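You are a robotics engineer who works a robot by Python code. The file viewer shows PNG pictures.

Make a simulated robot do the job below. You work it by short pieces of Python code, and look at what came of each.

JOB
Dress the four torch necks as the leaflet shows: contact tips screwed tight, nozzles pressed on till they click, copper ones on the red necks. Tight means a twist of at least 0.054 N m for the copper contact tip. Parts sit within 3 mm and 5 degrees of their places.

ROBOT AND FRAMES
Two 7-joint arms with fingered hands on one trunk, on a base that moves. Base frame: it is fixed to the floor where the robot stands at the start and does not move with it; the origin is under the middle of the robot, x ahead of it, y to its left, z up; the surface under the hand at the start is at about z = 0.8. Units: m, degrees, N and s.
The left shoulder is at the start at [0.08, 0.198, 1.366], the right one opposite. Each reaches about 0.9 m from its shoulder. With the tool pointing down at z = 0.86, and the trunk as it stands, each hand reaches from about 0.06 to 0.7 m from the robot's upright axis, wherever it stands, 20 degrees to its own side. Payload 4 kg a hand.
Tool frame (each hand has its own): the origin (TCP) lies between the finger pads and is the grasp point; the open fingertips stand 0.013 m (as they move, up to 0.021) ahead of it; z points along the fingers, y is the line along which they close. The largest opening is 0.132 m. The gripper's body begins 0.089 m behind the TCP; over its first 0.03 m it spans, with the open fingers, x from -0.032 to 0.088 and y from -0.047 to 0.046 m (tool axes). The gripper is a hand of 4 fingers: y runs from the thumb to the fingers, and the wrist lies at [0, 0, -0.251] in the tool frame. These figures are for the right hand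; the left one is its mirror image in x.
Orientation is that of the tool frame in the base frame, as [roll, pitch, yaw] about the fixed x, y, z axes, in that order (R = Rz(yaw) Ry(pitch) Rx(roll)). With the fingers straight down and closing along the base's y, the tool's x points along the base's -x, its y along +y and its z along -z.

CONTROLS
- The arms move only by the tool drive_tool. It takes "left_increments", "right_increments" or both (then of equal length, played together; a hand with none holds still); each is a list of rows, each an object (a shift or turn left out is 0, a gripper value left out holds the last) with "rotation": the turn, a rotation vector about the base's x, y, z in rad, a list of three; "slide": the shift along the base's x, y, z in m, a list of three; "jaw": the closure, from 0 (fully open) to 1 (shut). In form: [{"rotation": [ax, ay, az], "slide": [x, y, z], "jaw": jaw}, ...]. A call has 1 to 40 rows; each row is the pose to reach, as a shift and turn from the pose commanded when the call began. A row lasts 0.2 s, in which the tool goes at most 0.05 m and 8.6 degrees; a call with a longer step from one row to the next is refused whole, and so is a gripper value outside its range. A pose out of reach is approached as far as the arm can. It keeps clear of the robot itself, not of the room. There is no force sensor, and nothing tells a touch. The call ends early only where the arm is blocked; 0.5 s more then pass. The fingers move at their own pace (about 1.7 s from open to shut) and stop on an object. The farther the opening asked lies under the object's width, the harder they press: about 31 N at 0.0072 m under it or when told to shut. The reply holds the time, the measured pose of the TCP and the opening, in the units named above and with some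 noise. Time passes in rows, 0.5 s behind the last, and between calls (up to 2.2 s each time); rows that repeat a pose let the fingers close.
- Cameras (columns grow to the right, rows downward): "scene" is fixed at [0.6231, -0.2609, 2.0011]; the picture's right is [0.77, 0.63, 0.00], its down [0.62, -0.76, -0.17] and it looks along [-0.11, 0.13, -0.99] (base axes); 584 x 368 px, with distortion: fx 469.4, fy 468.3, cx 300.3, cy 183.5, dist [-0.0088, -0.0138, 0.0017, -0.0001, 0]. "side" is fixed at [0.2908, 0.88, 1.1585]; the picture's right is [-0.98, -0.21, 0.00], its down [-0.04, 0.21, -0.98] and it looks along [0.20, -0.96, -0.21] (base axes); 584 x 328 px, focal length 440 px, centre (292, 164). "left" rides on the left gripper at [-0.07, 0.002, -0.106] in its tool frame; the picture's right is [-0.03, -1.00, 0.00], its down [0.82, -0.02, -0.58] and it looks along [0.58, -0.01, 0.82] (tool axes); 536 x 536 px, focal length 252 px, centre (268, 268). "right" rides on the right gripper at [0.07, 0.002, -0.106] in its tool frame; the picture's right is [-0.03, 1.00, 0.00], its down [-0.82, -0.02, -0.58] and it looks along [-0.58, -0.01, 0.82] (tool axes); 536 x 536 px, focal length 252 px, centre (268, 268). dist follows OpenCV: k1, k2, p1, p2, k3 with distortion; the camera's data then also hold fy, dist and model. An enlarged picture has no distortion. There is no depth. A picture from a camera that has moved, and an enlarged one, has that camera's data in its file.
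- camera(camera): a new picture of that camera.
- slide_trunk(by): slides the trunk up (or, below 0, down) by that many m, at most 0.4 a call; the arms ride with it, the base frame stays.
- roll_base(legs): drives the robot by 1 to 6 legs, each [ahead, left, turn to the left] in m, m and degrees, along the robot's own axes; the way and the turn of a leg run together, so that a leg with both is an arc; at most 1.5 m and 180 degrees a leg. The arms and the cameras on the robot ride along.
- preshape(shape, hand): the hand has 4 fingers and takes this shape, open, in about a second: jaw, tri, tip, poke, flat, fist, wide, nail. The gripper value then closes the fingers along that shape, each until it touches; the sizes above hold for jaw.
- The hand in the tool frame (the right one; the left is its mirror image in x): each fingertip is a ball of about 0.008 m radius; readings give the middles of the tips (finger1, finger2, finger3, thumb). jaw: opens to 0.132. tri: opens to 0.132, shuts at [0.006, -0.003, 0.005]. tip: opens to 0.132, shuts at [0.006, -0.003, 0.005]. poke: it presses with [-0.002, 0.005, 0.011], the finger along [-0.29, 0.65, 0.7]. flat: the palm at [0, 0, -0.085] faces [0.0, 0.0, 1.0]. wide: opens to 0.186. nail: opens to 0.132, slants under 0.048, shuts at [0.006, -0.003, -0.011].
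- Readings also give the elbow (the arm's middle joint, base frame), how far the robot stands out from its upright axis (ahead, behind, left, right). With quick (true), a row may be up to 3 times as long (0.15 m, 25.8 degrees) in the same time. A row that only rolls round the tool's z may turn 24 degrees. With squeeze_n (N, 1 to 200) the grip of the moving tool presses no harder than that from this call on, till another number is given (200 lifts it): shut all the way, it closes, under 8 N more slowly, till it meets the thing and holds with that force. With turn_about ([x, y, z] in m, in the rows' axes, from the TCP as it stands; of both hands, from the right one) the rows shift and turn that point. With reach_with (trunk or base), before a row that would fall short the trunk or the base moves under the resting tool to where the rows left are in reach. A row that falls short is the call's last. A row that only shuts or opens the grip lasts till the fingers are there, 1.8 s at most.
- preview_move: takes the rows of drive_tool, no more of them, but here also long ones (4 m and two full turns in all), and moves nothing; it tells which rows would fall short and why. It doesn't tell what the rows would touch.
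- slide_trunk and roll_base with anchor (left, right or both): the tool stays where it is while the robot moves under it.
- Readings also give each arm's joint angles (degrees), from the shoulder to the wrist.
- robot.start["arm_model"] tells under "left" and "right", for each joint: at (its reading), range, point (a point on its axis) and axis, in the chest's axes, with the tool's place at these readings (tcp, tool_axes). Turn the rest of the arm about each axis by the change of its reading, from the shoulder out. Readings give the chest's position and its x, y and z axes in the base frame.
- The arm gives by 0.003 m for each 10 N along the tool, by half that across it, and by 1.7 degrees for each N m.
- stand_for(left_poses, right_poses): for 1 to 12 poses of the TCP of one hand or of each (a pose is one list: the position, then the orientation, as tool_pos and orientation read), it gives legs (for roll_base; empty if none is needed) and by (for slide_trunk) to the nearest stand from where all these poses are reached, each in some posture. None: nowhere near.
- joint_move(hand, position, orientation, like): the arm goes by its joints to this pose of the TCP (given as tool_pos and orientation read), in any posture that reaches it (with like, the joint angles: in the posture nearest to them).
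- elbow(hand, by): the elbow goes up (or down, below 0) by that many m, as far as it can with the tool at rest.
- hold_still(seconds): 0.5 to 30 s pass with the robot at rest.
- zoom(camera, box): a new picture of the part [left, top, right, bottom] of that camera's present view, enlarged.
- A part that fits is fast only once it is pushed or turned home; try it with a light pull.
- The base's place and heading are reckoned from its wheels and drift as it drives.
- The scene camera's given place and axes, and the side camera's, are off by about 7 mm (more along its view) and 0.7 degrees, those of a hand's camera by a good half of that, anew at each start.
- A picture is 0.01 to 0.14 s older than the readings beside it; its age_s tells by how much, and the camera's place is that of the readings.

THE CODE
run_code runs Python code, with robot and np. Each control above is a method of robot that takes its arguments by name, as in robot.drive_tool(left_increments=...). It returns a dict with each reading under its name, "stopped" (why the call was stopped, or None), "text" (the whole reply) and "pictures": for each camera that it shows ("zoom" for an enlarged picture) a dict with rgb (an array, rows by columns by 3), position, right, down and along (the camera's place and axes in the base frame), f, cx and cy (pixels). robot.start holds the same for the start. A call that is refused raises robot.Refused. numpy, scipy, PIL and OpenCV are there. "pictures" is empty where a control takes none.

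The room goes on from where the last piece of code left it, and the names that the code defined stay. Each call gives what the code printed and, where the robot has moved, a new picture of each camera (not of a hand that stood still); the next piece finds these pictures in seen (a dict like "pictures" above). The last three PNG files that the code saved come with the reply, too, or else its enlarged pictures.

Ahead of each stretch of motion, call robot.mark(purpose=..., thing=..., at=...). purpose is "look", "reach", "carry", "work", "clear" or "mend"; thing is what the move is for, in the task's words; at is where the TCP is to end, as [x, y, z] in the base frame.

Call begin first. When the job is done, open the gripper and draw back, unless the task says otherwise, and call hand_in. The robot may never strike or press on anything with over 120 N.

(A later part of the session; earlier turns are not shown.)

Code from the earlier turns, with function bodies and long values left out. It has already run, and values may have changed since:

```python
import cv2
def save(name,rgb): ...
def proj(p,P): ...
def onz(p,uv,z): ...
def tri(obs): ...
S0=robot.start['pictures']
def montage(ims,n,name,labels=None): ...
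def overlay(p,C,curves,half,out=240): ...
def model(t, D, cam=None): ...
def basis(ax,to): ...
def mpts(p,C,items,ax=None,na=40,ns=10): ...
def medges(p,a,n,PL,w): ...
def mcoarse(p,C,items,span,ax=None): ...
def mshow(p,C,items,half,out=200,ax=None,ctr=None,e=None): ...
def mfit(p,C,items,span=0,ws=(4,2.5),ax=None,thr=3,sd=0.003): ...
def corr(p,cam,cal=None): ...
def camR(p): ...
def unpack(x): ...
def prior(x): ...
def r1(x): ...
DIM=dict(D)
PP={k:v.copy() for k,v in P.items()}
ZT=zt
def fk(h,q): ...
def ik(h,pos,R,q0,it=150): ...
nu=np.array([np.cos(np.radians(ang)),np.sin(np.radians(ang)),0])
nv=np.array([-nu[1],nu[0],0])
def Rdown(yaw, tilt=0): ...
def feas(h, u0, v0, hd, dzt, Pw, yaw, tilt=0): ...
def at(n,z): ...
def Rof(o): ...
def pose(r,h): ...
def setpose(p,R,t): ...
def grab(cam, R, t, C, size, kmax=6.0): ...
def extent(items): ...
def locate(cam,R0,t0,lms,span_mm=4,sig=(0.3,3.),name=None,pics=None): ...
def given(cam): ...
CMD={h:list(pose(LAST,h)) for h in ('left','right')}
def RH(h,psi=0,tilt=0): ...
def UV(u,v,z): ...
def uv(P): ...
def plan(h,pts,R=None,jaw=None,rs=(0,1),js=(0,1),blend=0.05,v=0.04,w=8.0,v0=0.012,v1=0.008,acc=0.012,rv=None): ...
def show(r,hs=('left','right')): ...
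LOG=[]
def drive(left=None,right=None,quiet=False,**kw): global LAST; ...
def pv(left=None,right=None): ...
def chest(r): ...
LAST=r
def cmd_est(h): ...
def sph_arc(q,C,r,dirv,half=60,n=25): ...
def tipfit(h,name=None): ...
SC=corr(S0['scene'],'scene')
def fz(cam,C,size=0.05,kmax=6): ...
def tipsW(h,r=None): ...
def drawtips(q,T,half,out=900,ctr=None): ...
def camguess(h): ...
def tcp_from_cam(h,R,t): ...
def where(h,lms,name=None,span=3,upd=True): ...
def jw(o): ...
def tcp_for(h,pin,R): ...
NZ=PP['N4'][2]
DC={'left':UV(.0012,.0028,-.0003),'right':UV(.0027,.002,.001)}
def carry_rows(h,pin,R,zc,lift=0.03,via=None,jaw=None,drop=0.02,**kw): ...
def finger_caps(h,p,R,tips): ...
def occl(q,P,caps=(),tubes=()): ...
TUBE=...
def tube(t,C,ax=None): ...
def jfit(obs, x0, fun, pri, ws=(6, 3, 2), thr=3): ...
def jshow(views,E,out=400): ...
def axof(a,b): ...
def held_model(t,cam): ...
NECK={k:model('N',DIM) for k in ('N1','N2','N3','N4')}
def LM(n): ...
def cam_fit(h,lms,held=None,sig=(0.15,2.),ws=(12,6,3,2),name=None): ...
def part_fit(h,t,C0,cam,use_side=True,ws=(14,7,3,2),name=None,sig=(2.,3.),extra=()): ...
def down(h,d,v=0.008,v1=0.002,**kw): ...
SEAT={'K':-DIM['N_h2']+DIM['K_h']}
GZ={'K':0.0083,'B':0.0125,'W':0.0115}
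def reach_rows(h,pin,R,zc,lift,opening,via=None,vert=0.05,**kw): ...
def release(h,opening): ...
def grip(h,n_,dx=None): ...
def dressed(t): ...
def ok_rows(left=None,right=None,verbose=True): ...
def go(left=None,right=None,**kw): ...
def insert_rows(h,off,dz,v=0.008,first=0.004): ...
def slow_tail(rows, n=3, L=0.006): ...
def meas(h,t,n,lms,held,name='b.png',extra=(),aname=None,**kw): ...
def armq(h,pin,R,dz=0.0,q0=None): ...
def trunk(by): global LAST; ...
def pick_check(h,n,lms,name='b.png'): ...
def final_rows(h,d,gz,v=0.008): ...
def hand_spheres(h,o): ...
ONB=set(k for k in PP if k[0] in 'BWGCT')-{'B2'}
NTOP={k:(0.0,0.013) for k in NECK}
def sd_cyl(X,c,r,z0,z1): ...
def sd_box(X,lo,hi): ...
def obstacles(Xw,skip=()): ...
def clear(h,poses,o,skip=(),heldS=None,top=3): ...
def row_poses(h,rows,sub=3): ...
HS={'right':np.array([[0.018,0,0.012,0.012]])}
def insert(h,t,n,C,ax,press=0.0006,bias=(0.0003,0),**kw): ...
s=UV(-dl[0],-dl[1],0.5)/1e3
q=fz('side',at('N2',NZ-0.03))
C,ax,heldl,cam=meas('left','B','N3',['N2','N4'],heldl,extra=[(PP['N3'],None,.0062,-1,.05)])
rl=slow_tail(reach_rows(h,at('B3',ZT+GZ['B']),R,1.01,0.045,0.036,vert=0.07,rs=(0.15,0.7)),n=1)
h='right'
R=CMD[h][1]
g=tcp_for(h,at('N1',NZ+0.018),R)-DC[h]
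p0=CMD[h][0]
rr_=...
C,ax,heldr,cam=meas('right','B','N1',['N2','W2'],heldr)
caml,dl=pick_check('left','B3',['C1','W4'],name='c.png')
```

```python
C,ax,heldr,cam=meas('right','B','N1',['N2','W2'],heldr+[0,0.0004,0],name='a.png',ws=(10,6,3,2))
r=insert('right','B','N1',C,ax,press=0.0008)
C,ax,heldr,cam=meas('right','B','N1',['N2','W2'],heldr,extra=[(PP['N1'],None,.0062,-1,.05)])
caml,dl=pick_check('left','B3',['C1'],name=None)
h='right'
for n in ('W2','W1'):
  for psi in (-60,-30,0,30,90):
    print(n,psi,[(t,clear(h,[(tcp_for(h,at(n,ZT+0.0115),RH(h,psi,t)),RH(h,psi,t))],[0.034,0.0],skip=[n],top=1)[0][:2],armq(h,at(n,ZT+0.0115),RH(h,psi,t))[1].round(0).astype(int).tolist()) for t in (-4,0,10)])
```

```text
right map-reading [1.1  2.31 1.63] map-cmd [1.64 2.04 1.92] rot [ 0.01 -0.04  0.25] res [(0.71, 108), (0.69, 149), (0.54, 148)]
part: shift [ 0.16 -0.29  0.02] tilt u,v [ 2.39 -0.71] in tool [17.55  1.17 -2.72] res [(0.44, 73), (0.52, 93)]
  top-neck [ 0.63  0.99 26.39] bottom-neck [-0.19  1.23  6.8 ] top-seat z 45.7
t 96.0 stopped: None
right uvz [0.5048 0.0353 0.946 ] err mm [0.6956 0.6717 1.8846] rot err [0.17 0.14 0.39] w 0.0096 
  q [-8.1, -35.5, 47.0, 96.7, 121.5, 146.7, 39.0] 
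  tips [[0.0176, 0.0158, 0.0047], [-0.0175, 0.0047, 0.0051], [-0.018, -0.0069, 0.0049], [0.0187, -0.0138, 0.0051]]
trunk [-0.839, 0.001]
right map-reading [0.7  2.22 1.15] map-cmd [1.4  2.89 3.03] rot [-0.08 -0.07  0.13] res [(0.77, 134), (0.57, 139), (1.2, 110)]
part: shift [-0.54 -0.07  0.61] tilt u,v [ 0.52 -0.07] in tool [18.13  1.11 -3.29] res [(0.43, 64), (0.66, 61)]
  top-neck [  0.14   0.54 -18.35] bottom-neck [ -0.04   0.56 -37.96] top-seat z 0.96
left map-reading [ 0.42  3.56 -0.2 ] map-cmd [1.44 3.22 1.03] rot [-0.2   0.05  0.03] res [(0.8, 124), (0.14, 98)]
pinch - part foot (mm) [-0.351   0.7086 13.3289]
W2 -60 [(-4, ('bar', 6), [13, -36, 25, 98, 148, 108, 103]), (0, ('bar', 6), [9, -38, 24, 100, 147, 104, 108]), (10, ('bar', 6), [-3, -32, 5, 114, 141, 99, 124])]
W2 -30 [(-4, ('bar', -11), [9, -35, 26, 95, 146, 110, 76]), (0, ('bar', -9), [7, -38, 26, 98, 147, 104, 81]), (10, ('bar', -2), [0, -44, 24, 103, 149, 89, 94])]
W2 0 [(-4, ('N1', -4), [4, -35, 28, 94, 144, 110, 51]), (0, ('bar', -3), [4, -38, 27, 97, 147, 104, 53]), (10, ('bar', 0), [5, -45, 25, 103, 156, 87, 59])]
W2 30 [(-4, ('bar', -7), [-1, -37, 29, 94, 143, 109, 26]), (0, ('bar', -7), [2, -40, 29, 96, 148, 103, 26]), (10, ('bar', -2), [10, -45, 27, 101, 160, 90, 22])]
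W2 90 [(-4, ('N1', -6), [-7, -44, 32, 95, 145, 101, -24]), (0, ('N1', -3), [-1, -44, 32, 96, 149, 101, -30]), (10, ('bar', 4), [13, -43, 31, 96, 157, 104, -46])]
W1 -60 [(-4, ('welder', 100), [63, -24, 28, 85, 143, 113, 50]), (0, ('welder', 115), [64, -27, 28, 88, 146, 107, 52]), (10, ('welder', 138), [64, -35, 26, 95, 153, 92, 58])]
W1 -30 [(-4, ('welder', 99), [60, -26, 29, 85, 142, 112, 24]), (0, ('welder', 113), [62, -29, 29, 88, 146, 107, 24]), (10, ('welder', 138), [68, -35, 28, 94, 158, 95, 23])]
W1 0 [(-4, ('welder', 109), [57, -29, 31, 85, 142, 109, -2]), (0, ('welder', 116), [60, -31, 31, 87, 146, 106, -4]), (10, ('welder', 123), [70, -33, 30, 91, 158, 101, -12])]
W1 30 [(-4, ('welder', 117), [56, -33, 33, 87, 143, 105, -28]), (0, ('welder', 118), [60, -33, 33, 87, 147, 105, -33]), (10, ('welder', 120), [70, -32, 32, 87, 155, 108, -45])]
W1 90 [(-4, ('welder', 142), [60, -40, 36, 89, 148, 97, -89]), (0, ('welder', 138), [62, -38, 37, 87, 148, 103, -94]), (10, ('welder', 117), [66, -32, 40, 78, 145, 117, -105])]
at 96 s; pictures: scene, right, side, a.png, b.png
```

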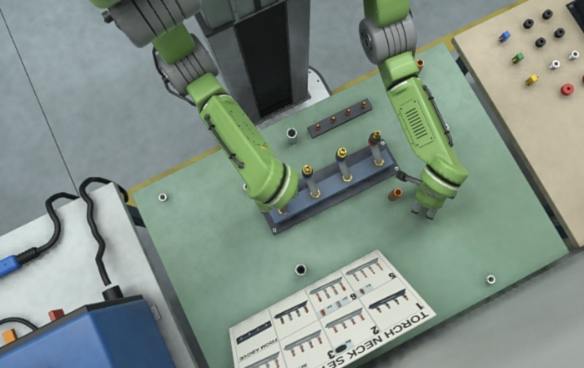

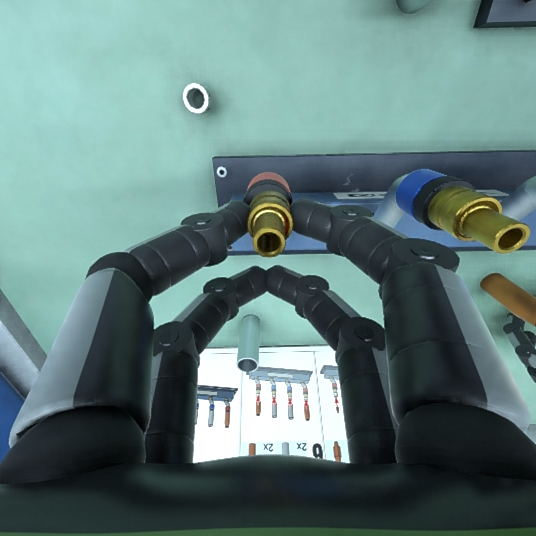

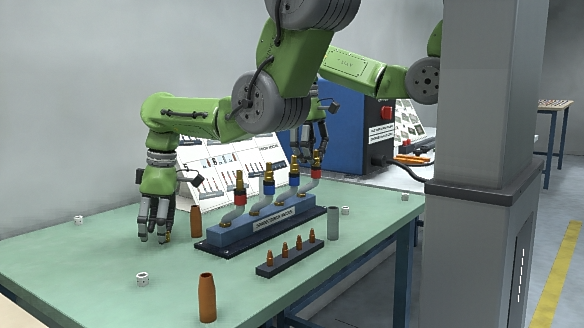

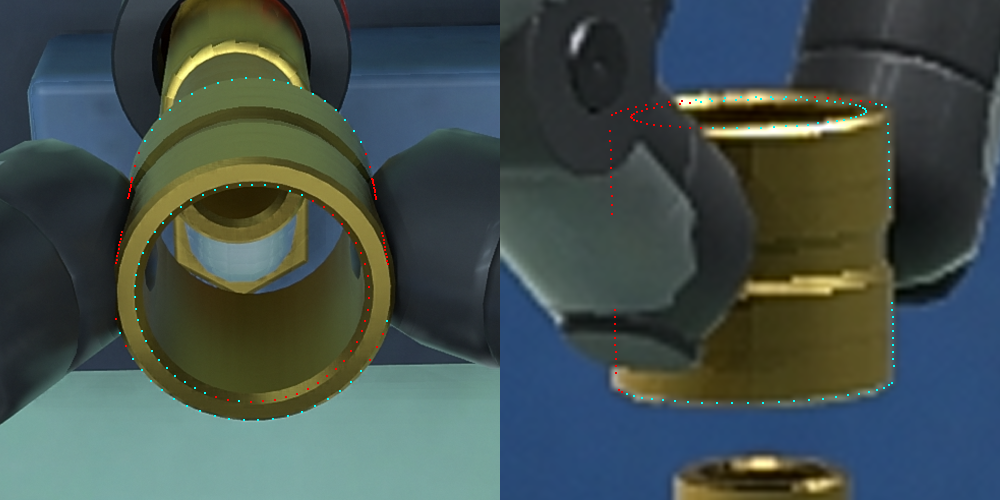

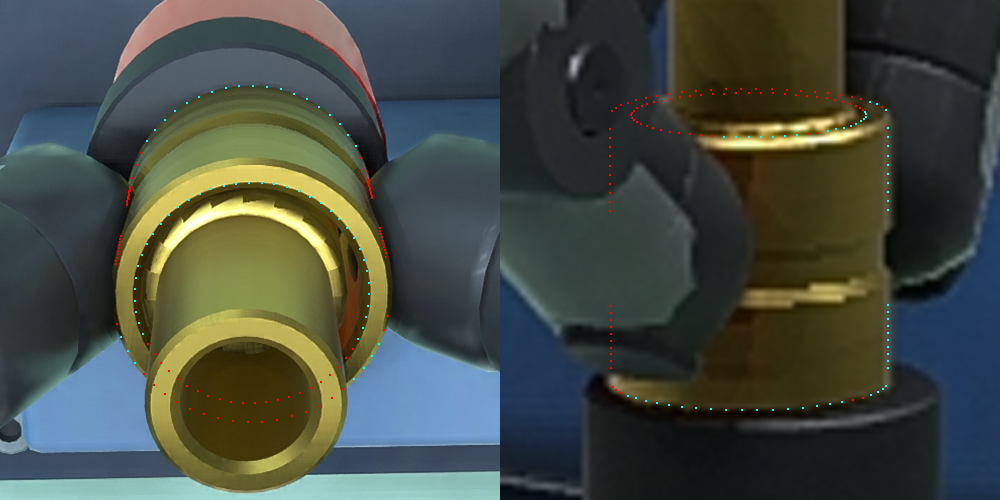

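```python
NECK['N1']=dressed('B'); NTOP['N1']=(0,0.010)
pr=corr(S0['right'],'right')
# corners read earlier from the enlarged start pictures
zr=dict(pr); zr.update(f=612.8*2,cx=165.7*2,cy=141.3*2)
zs=dict(SC); zs.pop('dist'); zs.pop('fy'); zs.update(f=2738.8*2,cx=293.6*2,cy=197.7*2)
for nm,a,b in (('plate',(120,38),(81,603)),('bar top',(118,223),(201,687))):
    X,e=tri([(zr,a),(zs,b)]); print(nm,uv(X),e)
h='right'; p0=CMD[h][0]
for n in ('W2',):
  for psi in (-120,-100,-90,-75):
    print(n,psi,[(t,clear(h,[(tcp_for(h,at(n,ZT+0.0115),RH(h,psi,t)),RH(h,psi,t))],[0.032,0.0],skip=[n],top=2),armq(h,at(n,ZT+0.0115),RH(h,psi,t))[1].round(0).astype(int).tolist()) for t in (0,)])
for psi,t in ((0,0),(-60,0),(-60,-6),(-30,-6)):
    R=RH(h,psi,t); g=tcp_for(h,at('W1',ZT+0.0115),R)-DC[h]
    rows=plan(h,[np.r_[p0[:2],1.0],UV(0.55,-0.01,1.0),UV(0.52,-0.16,0.90),np.r_[g[:2],0.86],g],R,rs=(0.1,0.7),blend=[0.015,0.04,0.06,0.02],v0=0.008,v1=0.002,acc=0.005)
    print('W1',psi,t,len(rows),ok_rows(right=rows),clear(h,row_poses(h,rows),0.034,skip=['W1']))
```

```text
plate [ 0.4775 -0.0116  0.807 ] [np.float64(0.0003818708086599031), np.float64(0.0003818708086599327)]
bar top [0.5114 0.0042 0.8432] [np.float64(5.6315019170086077e-05), np.float64(5.6315019170187565e-05)]
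W2 -120 [(0, [('N1', -5, 0), ('bar', 12, 0)], [10, -38, 18, 106, 148, 104, 168])]
W2 -100 [(0, [('bar', 5, 0), ('N1', 12, 0)], [10, -30, 5, 112, 146, 106, 146])]
W2 -90 [(0, [('bar', 5, 0), ('N1', 22, 0)], [10, -29, 5, 112, 146, 107, 136])]
W2 -75 [(0, [('bar', 6, 0), ('N1', 20, 0)], [10, -37, 22, 102, 147, 104, 123])]
W1 0 0 19 True [('N1', 5, 0), ('N2', 26, 0), ('bar', 79, 0)]
W1 -60 0 20 True [('N1', 5, 0), ('N2', 26, 0), ('bar', 79, 0)]
W1 -60 -6 20 True [('N1', 5, 0), ('N2', 26, 0), ('welder', 78, 40)]
W1 -30 -6 19 True [('N1', 5, 0), ('N2', 26, 0), ('bar', 79, 0)]
at 96 s; pictures: scene, side
```

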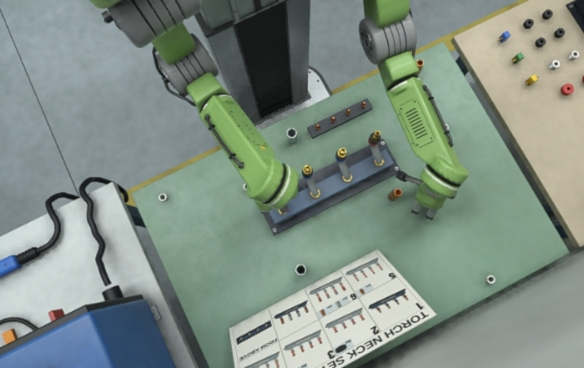

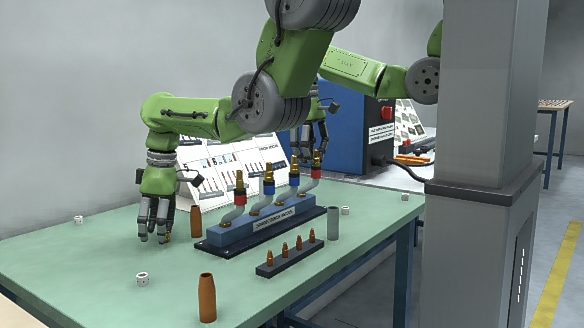

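```python
import inspect
_obst=obstacles
def obstacles(Xw,skip=()):
    o=_obst(Xw,skip); X=np.c_[Xw@nu,Xw@nv,Xw[:,2]]
    if 'bar' in o: o['bar']=np.minimum(sd_box(X,[0.509,0.002,0.8],[0.55,0.344,0.845]),sd_box(X,[0.477,-0.012,0.8],[0.575,0.358,0.812]))
    return o
s=UV(-dl[0],-dl[1],0)/1e3
robot.mark(purpose='reach',thing='brass sleeve',at=(CMD['left'][0]+s).tolist())
r=drive(left=[{'slide':s.tolist()},{'slide':s.tolist(),'jaw':1.0}],right=[{'jaw':jw(0.035)}],squeeze_n=10); ONB.discard('B3')
h='right'; R=RH(h,-20,-4); g=tcp_for(h,at('W1',ZT+GZ['W']+0.0005),R)-DC[h]; p0=CMD[h][0]
rr_=slow_tail(plan(h,[np.r_[p0[:2],1.0],UV(0.555,0.0,1.0),UV(0.53,-0.16,0.90),np.r_[g[:2],0.86],g],R,rs=(0.1,0.7),blend=[0.012,0.04,0.06,0.02],v0=0.008,v1=0.002,acc=0.005),n=1)
print(len(rr_),clear(h,row_poses(h,rr_),0.035,skip=['W1']))
R=RH('left',0,8); rl=slow_tail(carry_rows('left',at('N4',NZ+0.018),R,1.008,lift=0.10,drop=0.015))
print(len(rl),clear('left',row_poses('left',rl),0.016,heldS=HS['left']))
robot.mark(purpose='carry',thing='brass sleeve',at=tcp_for('left',at('N4',NZ-0.025),R).tolist())
r=go(left=rl,right=rr_)
heldl=np.array([-0.018,0,0.005])+R.T@[0,0,0.0065]
C,ax,heldl,cam=meas('left','B','N4',['N3','W3'],heldl)
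camr,dr=pick_check('right','W1',[],name='c.png')
```

```text
t 98.5 stopped: None
left uvz [0.6688 0.3771 0.8218] err mm [ 0.8272 -0.2183  0.6316] rot err [0.04 0.22 0.11] w 0.0154 
  q [-5.4, 1.3, 15.9, 71.9, 143.3, 100.7, 104.6] 
  tips [[-0.0174, 0.0181, 0.0047], [0.0181, 0.0135, 0.0051], [0.0175, -0.0125, 0.0053], [-0.0178, -0.0169, 0.0058]]
right uvz [0.5047 0.035  0.9456] err mm [0.5066 0.3646 1.4846] rot err [-0.04 -0.09  0.3 ] w 0.0359 
  q [-8.1, -35.6, 46.8, 96.9, 121.6, 146.5, 39.1] 
  tips [[0.0184, 0.0261, 0.0046], [-0.0177, 0.0254, 0.0051], [-0.0187, -0.0256, 0.0048], [0.0179, -0.0264, 0.005]]
trunk [-0.839, 0.001]
20 [('N1', 6, 0), ('N2', 26, 0), ('bar', 89, 0)]
18 [('N4', 3, 53), ('C1', 32, 0), ('N3', 51, 53)]
t 103.1 stopped: None
left uvz [0.5018 0.3056 0.9954] err mm [-1.0887 -0.3573  0.5653] rot err [-0.19  0.31 -0.24] w 0.0 
  q [-21.5, -39.1, 43.9, 112.1, 122.4, 141.2, 55.3] 
  tips [[-0.0175, 0.0073, 0.0054], [0.0174, 0.006, 0.0057], [0.0179, -0.0044, 0.006], [-0.0182, -0.0048, 0.0053]]
right uvz [ 0.3748 -0.2324  0.8157] err mm [-0.2597 -0.3634 -0.2442] rot err [ 0.28  0.   -0.12] w 0.0359 
  q [59.4, -31.2, 39.8, 76.7, 143.2, 107.6, 16.5] 
  tips [[0.0184, 0.0261, 0.0046], [-0.0177, 0.0254, 0.0051], [-0.0187, -0.0256, 0.0048], [0.0179, -0.0264, 0.005]]
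trunk [-0.839, 0.001]
left map-reading [1.39 1.97 0.28] map-cmd [0.3  1.61 0.85] rot [-0.09  0.18  0.04] res [(0.93, 68), (0.56, 145), (0.43, 146)]
part: shift [-0.61 -0.12 -1.48] tilt u,v [0.12 0.2 ] in tool [-17.9    0.12  -0.05] res [None, (0.78, 20)]
  top-neck [-2.11 -0.96 23.2 ] bottom-neck [-2.15 -1.03  3.59] top-seat z 42.5
right map-reading [1.93 0.68 1.57] map-cmd [1.67 0.32 1.33] rot [ 0.09 -0.03 -0.01] res [(0.56, 145)]
pinch - part foot (mm) [-0.3258 -1.8296 12.2227]
at 103 s; pictures: scene, right, left, side, b.png, c.png
```

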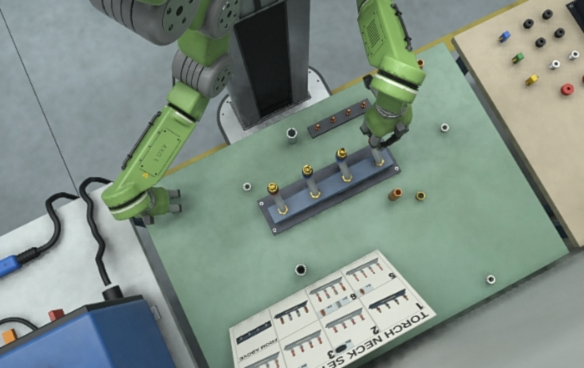

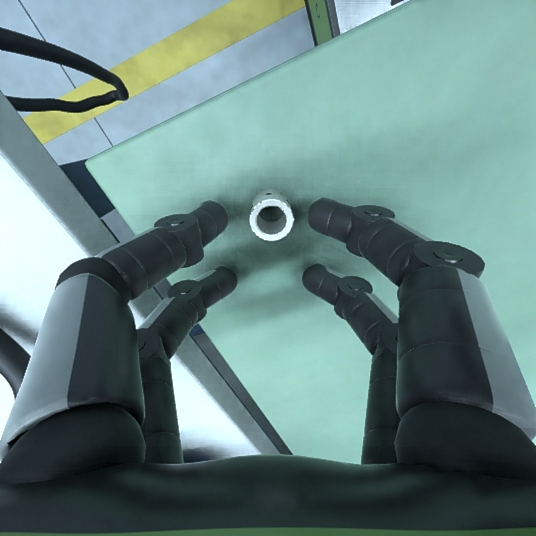

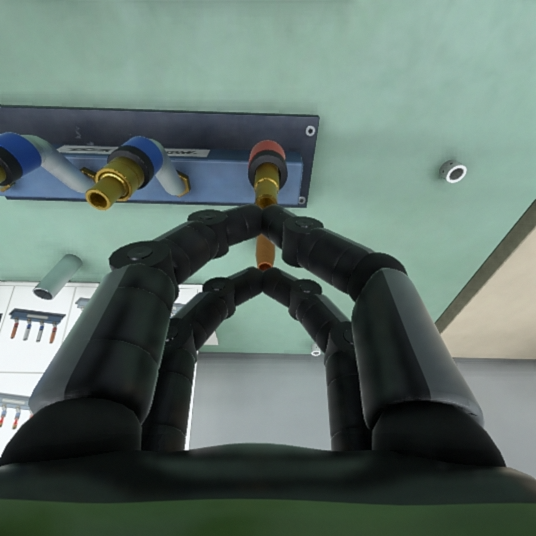

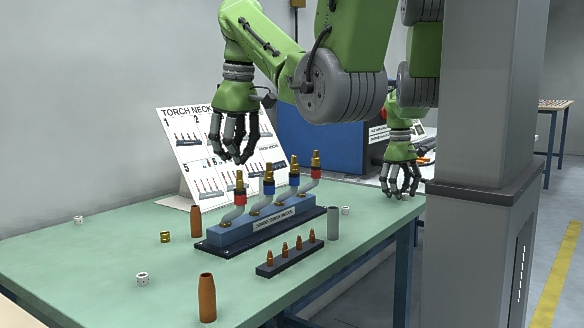

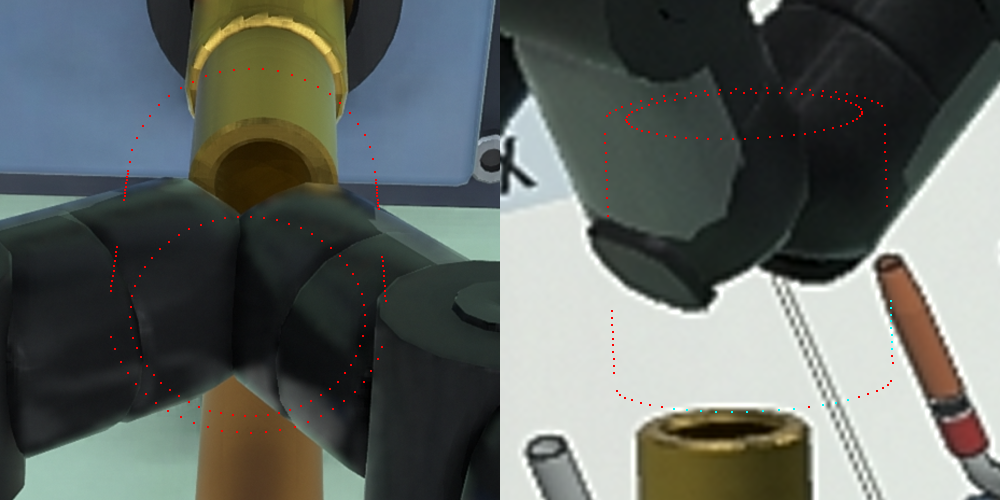

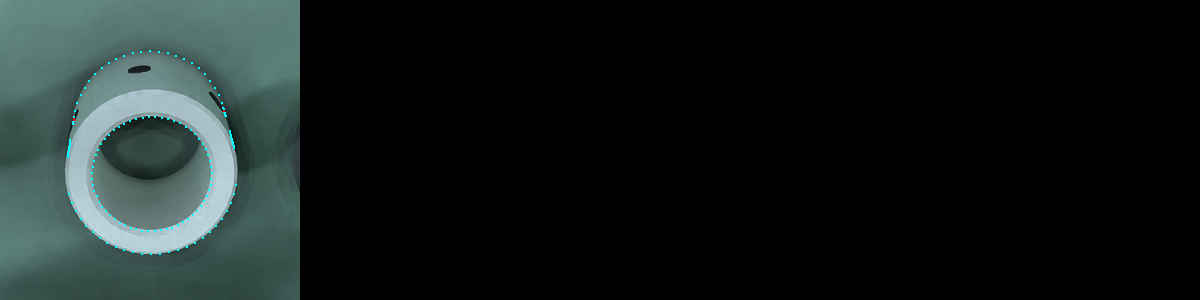

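```python
def refind(n,span=25,name='a.png',cams=('scene','side')):
    t=n[0]; it=model(t,DIM); C0=PP[n].copy(); V=[fz(c,C0,0.08) for c in cams]
    Cc=mcoarse(V[0],C0,it,span); C0=onz(V[0],proj(V[0],Cc)[0],C0[2])[0]
    fun=lambda x:[(q,C0+UV(x[0],x[1],0)/1e3,it,None) for q in V]
    x,res,E=jfit([lambda x:((),())]*len(V),np.zeros(2),fun,lambda x:x/5,(4,2.5,2))
    C=C0+UV(x[0],x[1],0)/1e3; print(n,'moved mm',uv(C-PP[n])*1e3,res)
    if name: montage(jshow(fun(x),E,400),2,name)
    return C
ONB.add('B3'); PP['B3']=refind('B3')
for r in LOG:
    for hh in ('left','right'):
        T=np.array(r[hh+'_fingertips']); 
        if r[hh+'_grip_width']<0.025: print(r['t'],hh,'near gap',round((T[0,1]-T[3,1])*1e3-16,1),'far gap',round((T[1,1]-T[2,1])*1e3-16,1),'z',T[:,2])
```

```text
B3 moved mm [ 0.4311 -0.2449  0.    ] [(0.29, 139), (0.36, 146)]
14.6 left near gap 23.9 far gap 12.4 z [0.0055 0.0054 0.0045 0.0056]
18.1 left near gap 18.8 far gap -5.3 z [0.0049 0.0057 0.0047 0.0052]
19.6 left near gap 18.8 far gap -5.3 z [0.0049 0.0057 0.0047 0.0052]
21.1 left near gap 18.8 far gap -5.3 z [0.0049 0.0057 0.0047 0.0052]
28.4 left near gap 24.2 far gap 12.5 z [0.0056 0.0044 0.0053 0.0065]
29.9 left near gap 19.8 far gap -5.1 z [0.0049 0.005  0.005  0.0047]
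34.1 left near gap 19.8 far gap -5.1 z [0.0049 0.005  0.005  0.0047]
36.6 left near gap 18.0 far gap -5.1 z [0.0049 0.005  0.005  0.0051]
39.0 right near gap 23.0 far gap 11.4 z [0.0042 0.0047 0.005  0.0061]
42.9 right near gap 19.6 far gap -5.4 z [0.0058 0.0045 0.0044 0.0044]
46.4 right near gap 19.6 far gap -5.4 z [0.0058 0.0045 0.0044 0.0044]
47.2 right near gap 19.6 far gap -5.4 z [0.0058 0.0045 0.0044 0.0044]
49.5 right near gap 19.6 far gap -5.4 z [0.0058 0.0045 0.0044 0.0044]
59.9 left near gap 24.2 far gap 2.9 z [0.0051 0.005  0.0045 0.0047]
59.9 right near gap 17.3 far gap -2.6 z [0.0059 0.0063 0.0062 0.0048]
62.4 left near gap 19.2 far gap -4.7 z [0.0041 0.0038 0.0045 0.0052]
62.4 right near gap 15.0 far gap -4.5 z [0.0051 0.0038 0.0038 0.005 ]
67.5 left near gap 19.4 far gap -4.7 z [0.0041 0.0038 0.0045 0.0039]
67.5 right near gap 15.0 far gap -4.5 z [0.0051 0.0038 0.0038 0.005 ]
70.0 left near gap 20.2 far gap -4.7 z [0.0041 0.0038 0.0045 0.0039]
70.0 right near gap 15.0 far gap -4.5 z [0.0051 0.0038 0.0038 0.005 ]
71.5 right near gap 15.0 far gap -4.5 z [0.0051 0.0038 0.0038 0.005 ]
77.1 right near gap 15.0 far gap -4.5 z [0.0051 0.0038 0.0038 0.005 ]
79.2 right near gap 14.8 far gap -4.5 z [0.0055 0.0038 0.0038 0.005 ]
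79.8 right near gap 18.5 far gap 0.1 z [0.0056 0.0054 0.0052 0.0057]
81.4 left near gap 19.9 far gap 4.4 z [0.0058 0.0057 0.0058 0.0059]
86.1 left near gap 15.2 far gap -5.1 z [0.0047 0.0042 0.0035 0.0049]
88.2 left near gap 13.2 far gap -5.1 z [0.0047 0.0042 0.0035 0.0054]
89.9 right near gap 19.3 far gap -0.9 z [0.0049 0.0063 0.0051 0.0062]
93.9 right near gap 14.9 far gap -4.4 z [0.0053 0.0051 0.0049 0.0051]
96.0 right near gap 13.6 far gap -4.4 z [0.0047 0.0051 0.0049 0.0051]
98.5 left near gap 19.0 far gap 10.0 z [0.0047 0.0051 0.0053 0.0058]
103.1 left near gap -3.9 far gap -5.6 z [0.0054 0.0057 0.006  0.0053]
at 103 s; pictures: a.png
```

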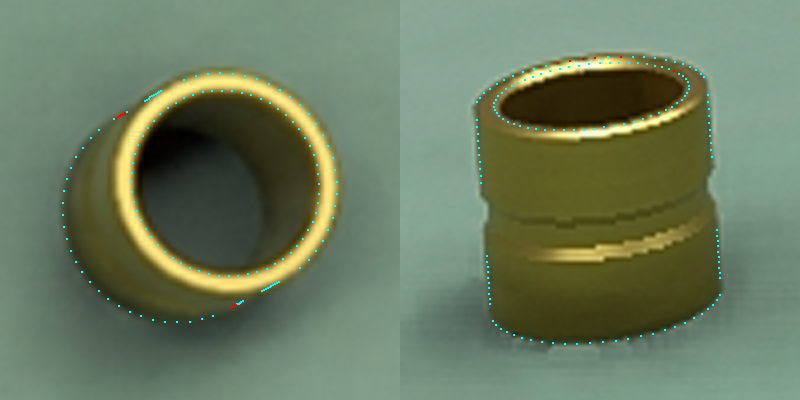

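```python
def gaps(h):
    T=np.array(LAST[h+'_fingertips']); return round((T[0,1]-T[3,1])*1e3-16,1),round((T[1,1]-T[2,1])*1e3-16,1)
def grip_rows(s=None,hold=3):
    s=[0,0,0] if s is None else list(map(float,s)); pre=[] if not any(s) else [{'slide':s}]
    return pre+[{'slide':s,'jaw':1.0}]*(1+hold)
def firm(h,width):
    for i in range(3):
        n,f=gaps(h); print(h,'gaps',n,f)
        if n<width-2.8: break
        drive(**{h:[{'jaw':1.0}]*2},quiet=True)
    if not(width-9<n<width-2.8): raise RuntimeError('grip not firm')
h='left'; R=RH(h,40,8); GZ['B']=0.0122
rl=slow_tail(reach_rows(h,at('B3',ZT+GZ['B'])-UV(0,0.0007,0),R,1.005,0.008,0.036,vert=0.07,rs=(0.05,0.7),js=(0,1)),n=1)
print(len(rl),clear(h,row_poses(h,rl),0.036,skip=['B3']))
robot.mark(purpose='mend',thing='brass sleeve',at=(CMD[h][0]+rl[-1]['slide']).tolist())
r=go(left=rl)
caml,dl=pick_check('left','B3',['C1'],name='a.png')
camr,dr=pick_check('right','W1',[],name=None)
```

```text
16 [('N4', 19, 0), ('C1', 32, 47), ('N3', 47, 0)]
t 106.6 stopped: None
left uvz [0.6689 0.3773 0.8212] err mm [0.887  0.1925 0.8316] rot err [0.04 0.22 0.11] w 0.0352 
  q [-5.5, 3.5, 11.3, 74.2, 143.3, 100.6, 104.8] 
  tips [[-0.0185, 0.0262, 0.0051], [0.0178, 0.026, 0.0042], [0.018, -0.0261, 0.005], [-0.0178, -0.026, 0.0057]]
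trunk [-0.839, 0.001]
left map-reading [1.15 2.98 0.16] map-cmd [2.04 3.17 0.99] rot [-0.24  0.02  0.04] res [(0.77, 125), (0.15, 100)]
pinch - part foot (mm) [ 0.2516 -0.0328 12.4771]
right map-reading [2.41 0.36 1.36] map-cmd [2.51 0.17 0.92] rot [ 0.09 -0.04 -0.02] res [(0.54, 147)]
pinch - part foot (mm) [ 0.5115 -1.9814 11.8113]
at 107 s; pictures: scene, left, side, a.png
```

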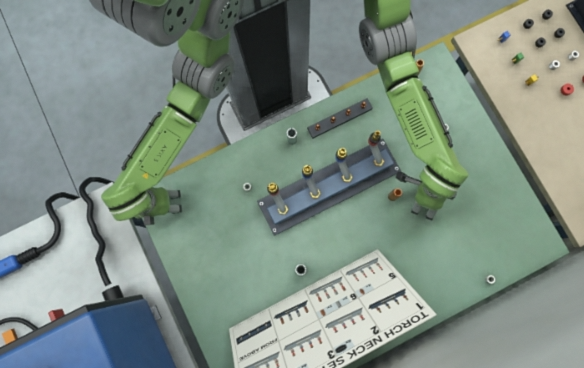

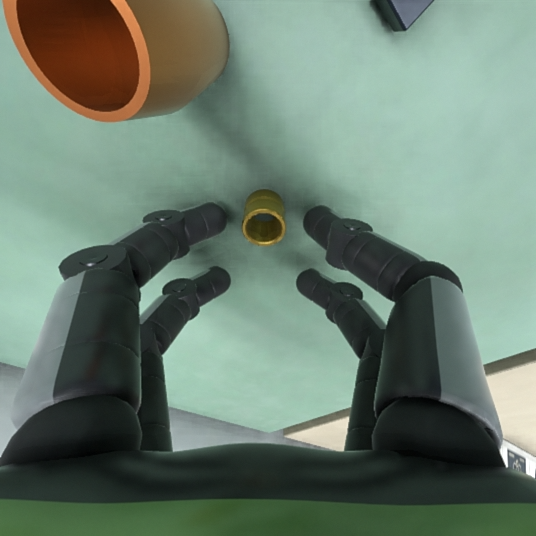

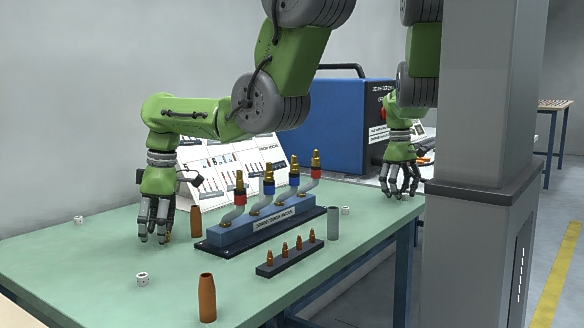

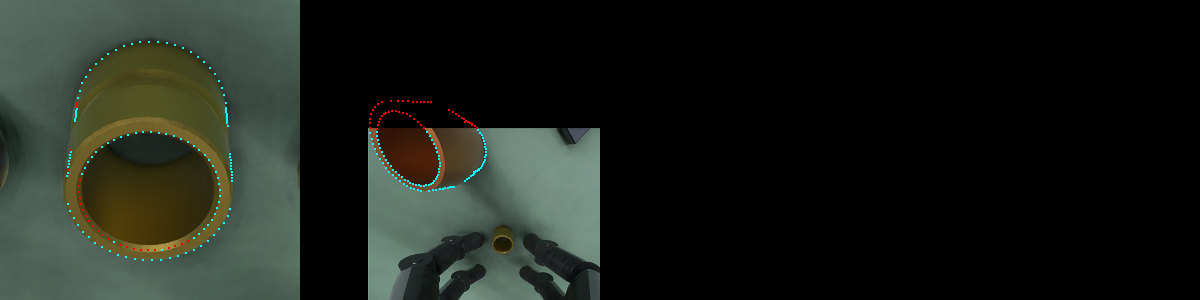

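```python
r=drive(left=[{'slide':[0,0,0]}]+grip_rows(),right=grip_rows(UV(-dr[0],-dr[1],0)/1e3),squeeze_n=10)
firm('left',20); firm('right',19.4); ONB-={'B3','W1'}
R=RH('left',0,8); DC['left']=UV(.0008,.0019,.001); rl=slow_tail(carry_rows('left',at('N4',NZ+0.018),R,1.008,lift=0.10,drop=0.015))
robot.mark(purpose='carry',thing='brass sleeve',at=tcp_for('left',at('N4',NZ-0.025),R).tolist())
r=go(left=rl); print(gaps('left'),gaps('right'))
heldl=np.array([-0.018,0,0.005])+R.T@[0,0,0.007]
C,ax,heldl,cam=meas('left','B','N4',['N3','W3'],heldl)
```

```text
t 108.9 stopped: None
left uvz [0.6689 0.3773 0.8212] err mm [0.887  0.1925 0.8316] rot err [0.14 0.25 0.03] w 0.011 
  q [-5.5, 3.5, 11.3, 74.3, 143.2, 100.6, 104.7] 
  tips [[-0.0183, 0.0167, 0.0049], [0.0172, 0.0044, 0.0033], [0.018, -0.0064, 0.004], [-0.0189, -0.0143, 0.0054]]
right uvz [ 0.3729 -0.2312  0.8166] err mm [-1.5906 -1.2109  0.6558] rot err [ 0.28  0.   -0.12] w 0.0071 
  q [59.3, -31.8, 39.7, 77.2, 143.3, 107.4, 16.6] 
  tips [[0.018, 0.017, 0.0052], [-0.0177, 0.0065, 0.0053], [-0.0187, -0.0047, 0.0039], [0.0183, -0.0134, 0.0054]]
trunk [-0.839, 0.001]
left gaps 15.0 -5.2
right gaps 14.4 -4.8
t 112.6 stopped: None
left uvz [0.5043 0.3069 0.9937] err mm [ 0.4133  0.3035 -0.8347] rot err [ 0.22  0.01 -0.07] w 0.0107 
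  q [-21.6, -35.9, 39.4, 114.5, 120.1, 143.6, 53.4] 
  tips [[-0.0183, 0.0167, 0.0049], [0.0172, 0.0044, 0.0033], [0.018, -0.0064, 0.004], [-0.0189, -0.0143, 0.0054]]
trunk [-0.839, 0.001]
(np.float64(15.0), np.float64(-5.2)) (np.float64(14.4), np.float64(-3.1))
left map-reading [0.17 1.25 0.98] map-cmd [0.58 1.55 0.15] rot [-0.05  0.04  0.03] res [(0.95, 69), (0.41, 142), (0.43, 150)]
part: shift [-0.1  -0.64  1.91] tilt u,v [ 0.13 -0.88] in tool [-16.86   0.63  -3.84] res [(0.44, 95), (0.48, 96)]
  top-neck [-0.32 -0.97 26.07] bottom-neck [-0.36 -0.67  6.46] top-seat z 45.37
at 113 s; pictures: scene, right, left, side, b.png
```

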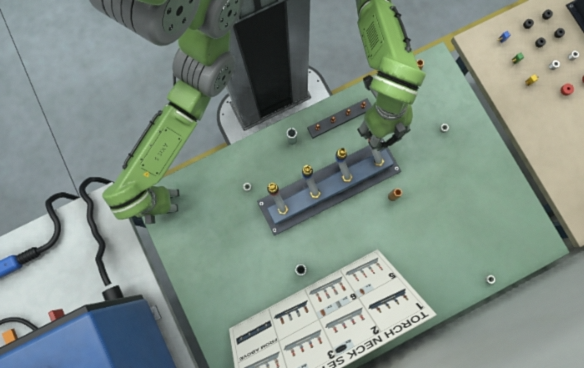

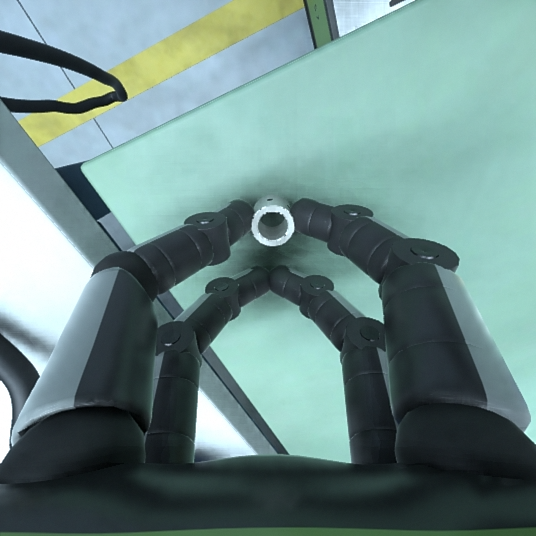

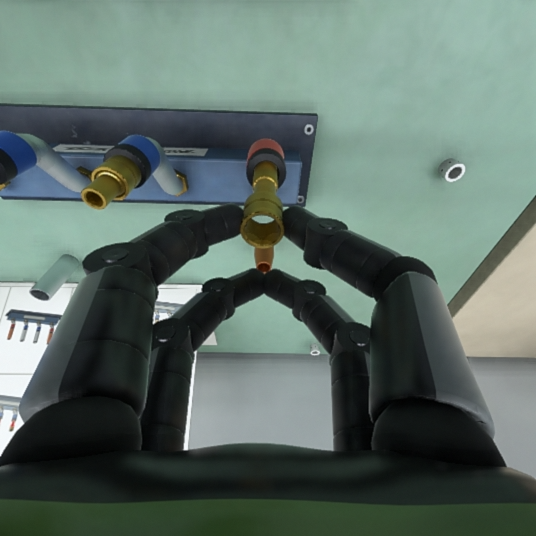

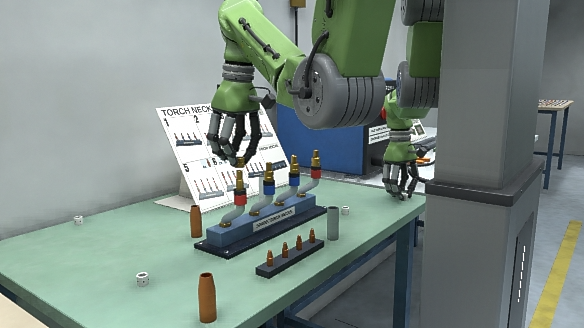

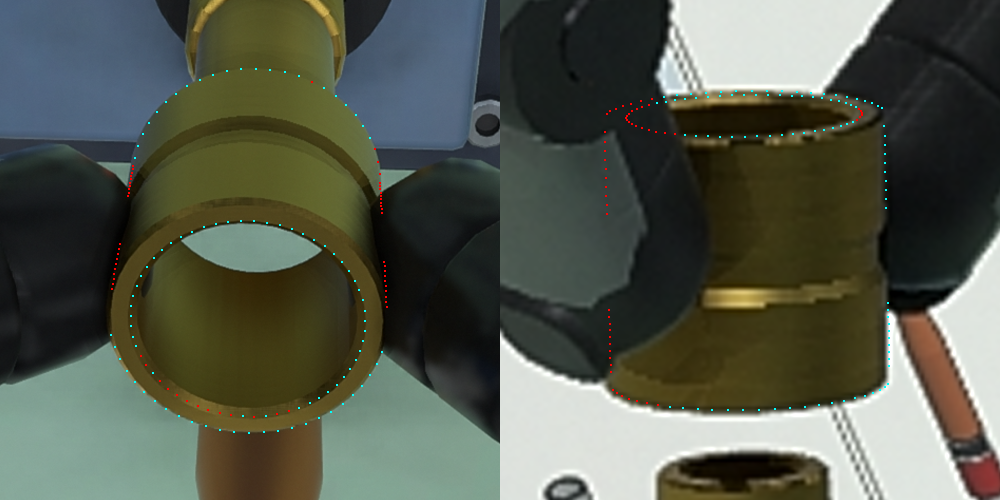

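```python
r=insert('left','B','N4',C,ax,press=0.0004)
C,ax,heldl,cam=meas('left','B','N4',['N3','W3'],heldl,name='a.png',extra=[(PP['N4'],None,.0062,-1,.05)])
assert C[2]-NZ-SEAT['B']<0.003
NECK['N4']=dressed('B'); NTOP['N4']=(0,0.010)
h='left'; R=RH(h,10,0); DC[h]=UV(.0016,.003,.0008); g=tcp_for(h,at('W3',ZT+0.0115),R)-DC[h]; p0=CMD[h][0]
rl=slow_tail(plan(h,[np.r_[p0[:2],1.0],UV(0.565,0.37,0.99),np.r_[g[:2],0.88],g],R,rs=(0.15,0.7),blend=[0.012,0.05,0.03],v0=0.008,v1=0.002,acc=0.005),n=1)
print(len(rl),clear(h,row_poses(h,rl),0.035,skip=['W3']))
h='right'; R=RH(h,0,-4); DC[h]=UV(.0017,.002,.0015); g=tcp_for(h,at('N2',NZ+0.0155),R)-DC[h]; p0=CMD[h][0]
rr_=slow_tail(plan(h,[np.r_[p0[:2],0.865],UV(0.53,-0.16,0.90),UV(0.57,0.0,1.008),np.r_[g[:2],1.006],g],R,rs=(0.2,0.8),blend=[0.02,0.06,0.05,0.01],v0=0.006,v1=0.002,acc=0.005))
print(len(rr_),clear(h,row_poses(h,rr_),0.016,heldS=np.array([[0.018,0,0.008,0.010]])))
assert ok_rows(left=rl,right=rr_)
robot.mark(purpose='clear',thing='brass sleeve',at=(CMD['left'][0]+[0,0,0.05]).tolist())
release('left',0.035)
robot.mark(purpose='carry',thing='white diffuser',at=(g-[0,0,0.024]).tolist())
r=go(left=rl,right=rr_)
heldr=np.array([0.018,0.0015,0.005])+R.T@[0,0,0.0055]
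C,ax,heldr,cam=meas('right','W','N2',['N1','N3','W2'],heldr)
caml,dl=pick_check('left','W3',['C1'],name='c.png')
```

```text
t 114.6 stopped: None
left uvz [0.5044 0.3071 0.9497] err mm [-0.0993 -0.2646  0.934 ] rot err [ 0.17  0.14 -0.19] w 0.0105 
  q [-21.0, -32.1, 29.1, 114.4, 129.3, 131.1, 62.2] 
  tips [[-0.0183, 0.0167, 0.0049], [0.0172, 0.0044, 0.0033], [0.018, -0.0064, 0.004], [-0.0189, -0.0143, 0.0054]]
trunk [-0.839, 0.001]
left map-reading [0.95 2.83 0.97] map-cmd [0.85 2.56 1.9 ] rot [-0.12  0.2  -0.11] res [(0.84, 148), (0.42, 121), (0.48, 148)]
part: shift [-0.47 -0.31  0.2 ] tilt u,v [ 0.46 -0.34] in tool [-17.3    0.95  -4.1 ] res [(0.52, 76), (0.35, 69)]
  top-neck [  0.13   0.44 -17.73] bottom-neck [ -0.02   0.56 -37.34] top-seat z 1.57
17 [('N4', 5, 0), ('N3', 26, 0), ('bar', 94, 0)]
24 [('N2', 3, 71), ('N1', 34, 45), ('N3', 50, 71)]
t 122.0 stopped: None
left uvz [0.5432 0.5177 0.8171] err mm [ 0.5478  1.9425 -0.012 ] rot err [ 0.12  0.07 -0.1 ] w 0.0352 
  q [23.1, -13.4, 18.8, 84.4, 144.8, 109.2, 41.5] 
  tips [[-0.0175, 0.0261, 0.0061], [0.0178, 0.0247, 0.0053], [0.0184, -0.0249, 0.0048], [-0.0189, -0.0246, 0.0047]]
right uvz [0.5047 0.1262 0.9877] err mm [ 0.5794  0.0822 -0.1105] rot err [-0.05  0.13  0.  ] w 0.0082 
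  q [-25.4, -41.6, 69.6, 80.5, 122.6, 146.8, 56.8] 
  tips [[0.018, 0.0158, 0.0044], [-0.0177, 0.0065, 0.0053], [-0.0181, -0.0057, 0.0041], [0.0183, -0.0134, 0.0054]]
trunk [-0.839, 0.001]
right map-reading [1.75 1.94 0.74] map-cmd [2.33 2.02 0.63] rot [ 0.1  -0.1  -0.04] res [(0.91, 58), (0.44, 144), (0.59, 146), (0.58, 150)]
part: shift [1.92 0.66 0.52] tilt u,v [ 3.39 -1.43] in tool [16.51  2.15 -1.15] res [(0.74, 15), (0.74, 55)]
  top-neck [ 2.56  2.19 20.71] bottom-neck [1.54 2.62 3.53] top-seat z 22.79
left map-reading [ 0.89  3.05 -1.13] map-cmd [ 1.44  5.   -1.14] rot [ 0.03 -0.   -0.  ] res [(0.59, 152), None]
pinch - part foot (mm) [-0.1809  2.0332  9.6025]
at 122 s; pictures: scene, right, left, side, a.png, b.png, c.png
```

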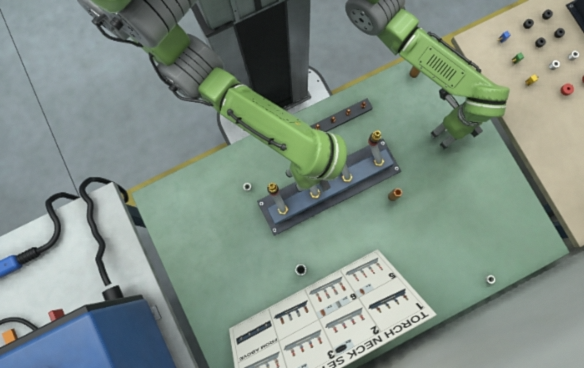

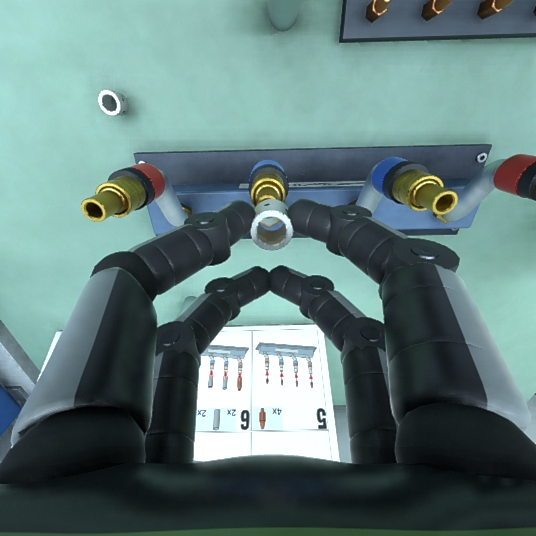

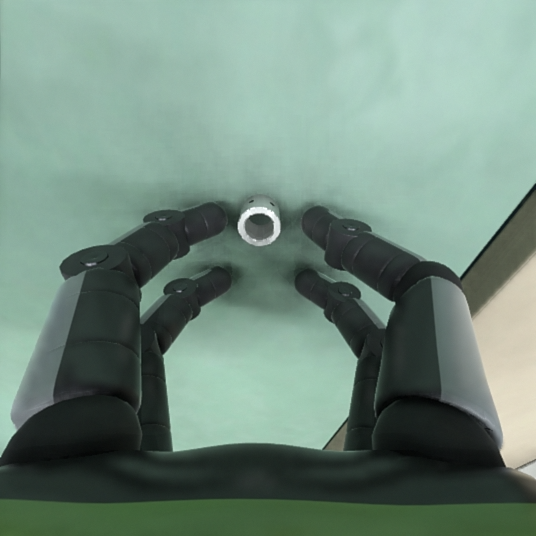

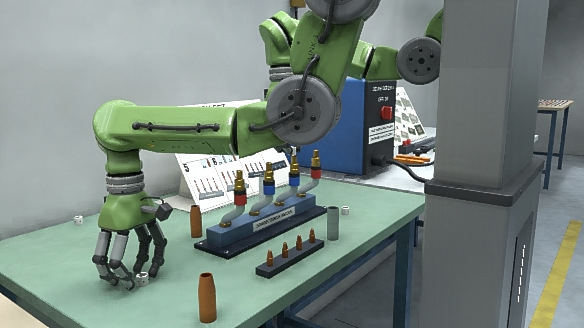

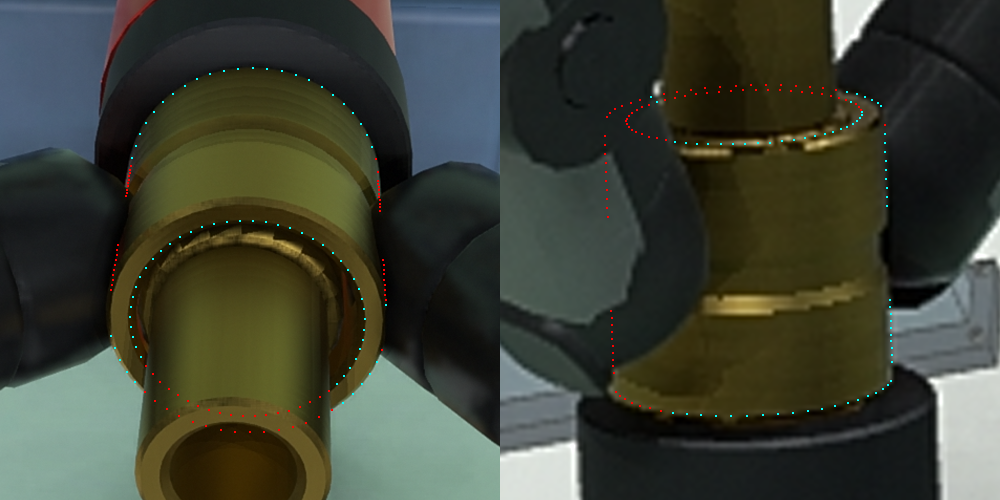

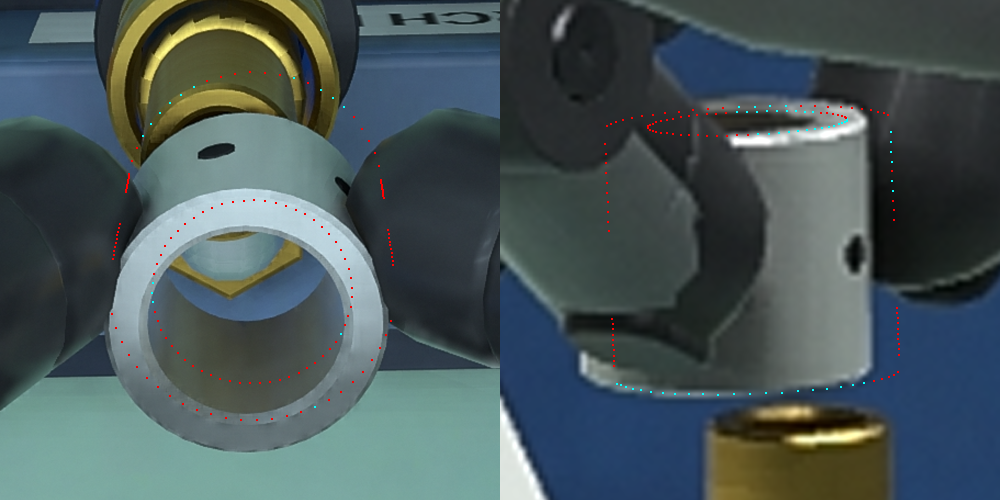

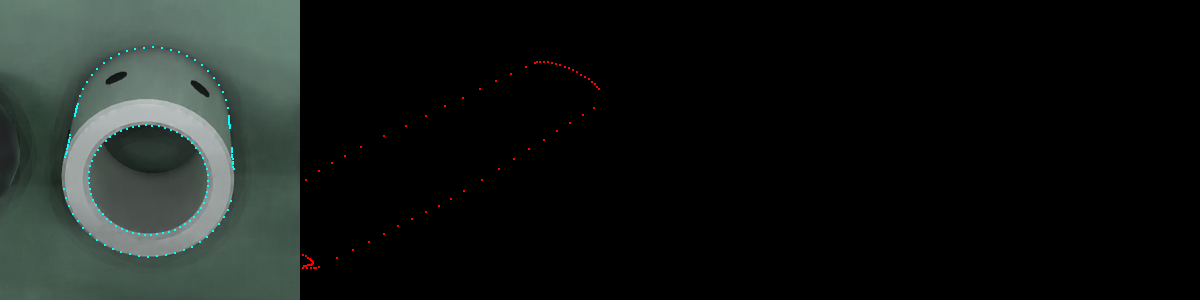

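```python
def meas(h,t,n,lms,held,name='b.png',extra=(),aname=None,search=True,**kw):
    cam=cam_fit(h,[n]+lms,(t,held),name=aname); C0=cam[0]+cam[1]@held
    if search:
        it=held_model(t,h); zc,ex=extent(it); q=setpose(grab(h,cam[2],cam[3],C0+[0,0,zc],ex+0.02),cam[2],cam[3])
        Cc=mcoarse(q,C0,[i for i in it if i[0]=='c'],0.005*q['f']/0.12); C0=onz(q,proj(q,Cc)[0],C0[2])[0]
    C,ax=part_fit(h,t,C0,cam,name=name,extra=extra,**kw); hh=DIM[TUBE[t][2]]
    bot=C-ax*hh; print('  top-neck',(uv(C-PP[n])*1e3).round(2),'bottom-neck',(uv(bot-PP[n])*1e3).round(2),'top-seat z',round((C[2]-NZ-SEAT[t])*1e3,2))
    return C,ax,cam[1].T@(C-cam[0]),cam
C,ax,heldr,cam=meas('right','W','N2',['N1','N3','W2'],heldr)
```

```text
right map-reading [1.75 1.96 0.74] map-cmd [2.33 2.05 0.63] rot [ 0.09 -0.11 -0.04] res [(0.89, 57), (0.43, 144), (0.59, 147), (0.56, 149)]
part: shift [ 0.34 -0.07 -0.26] tilt u,v [ 0.57 -0.5 ] in tool [14.16  1.74 -1.07] res [(0.26, 86), (0.54, 76)]
  top-neck [ 4.89  1.8  20.45] bottom-neck [4.72 1.95 3.23] top-seat z 22.54
at 122 s; pictures: b.png
```

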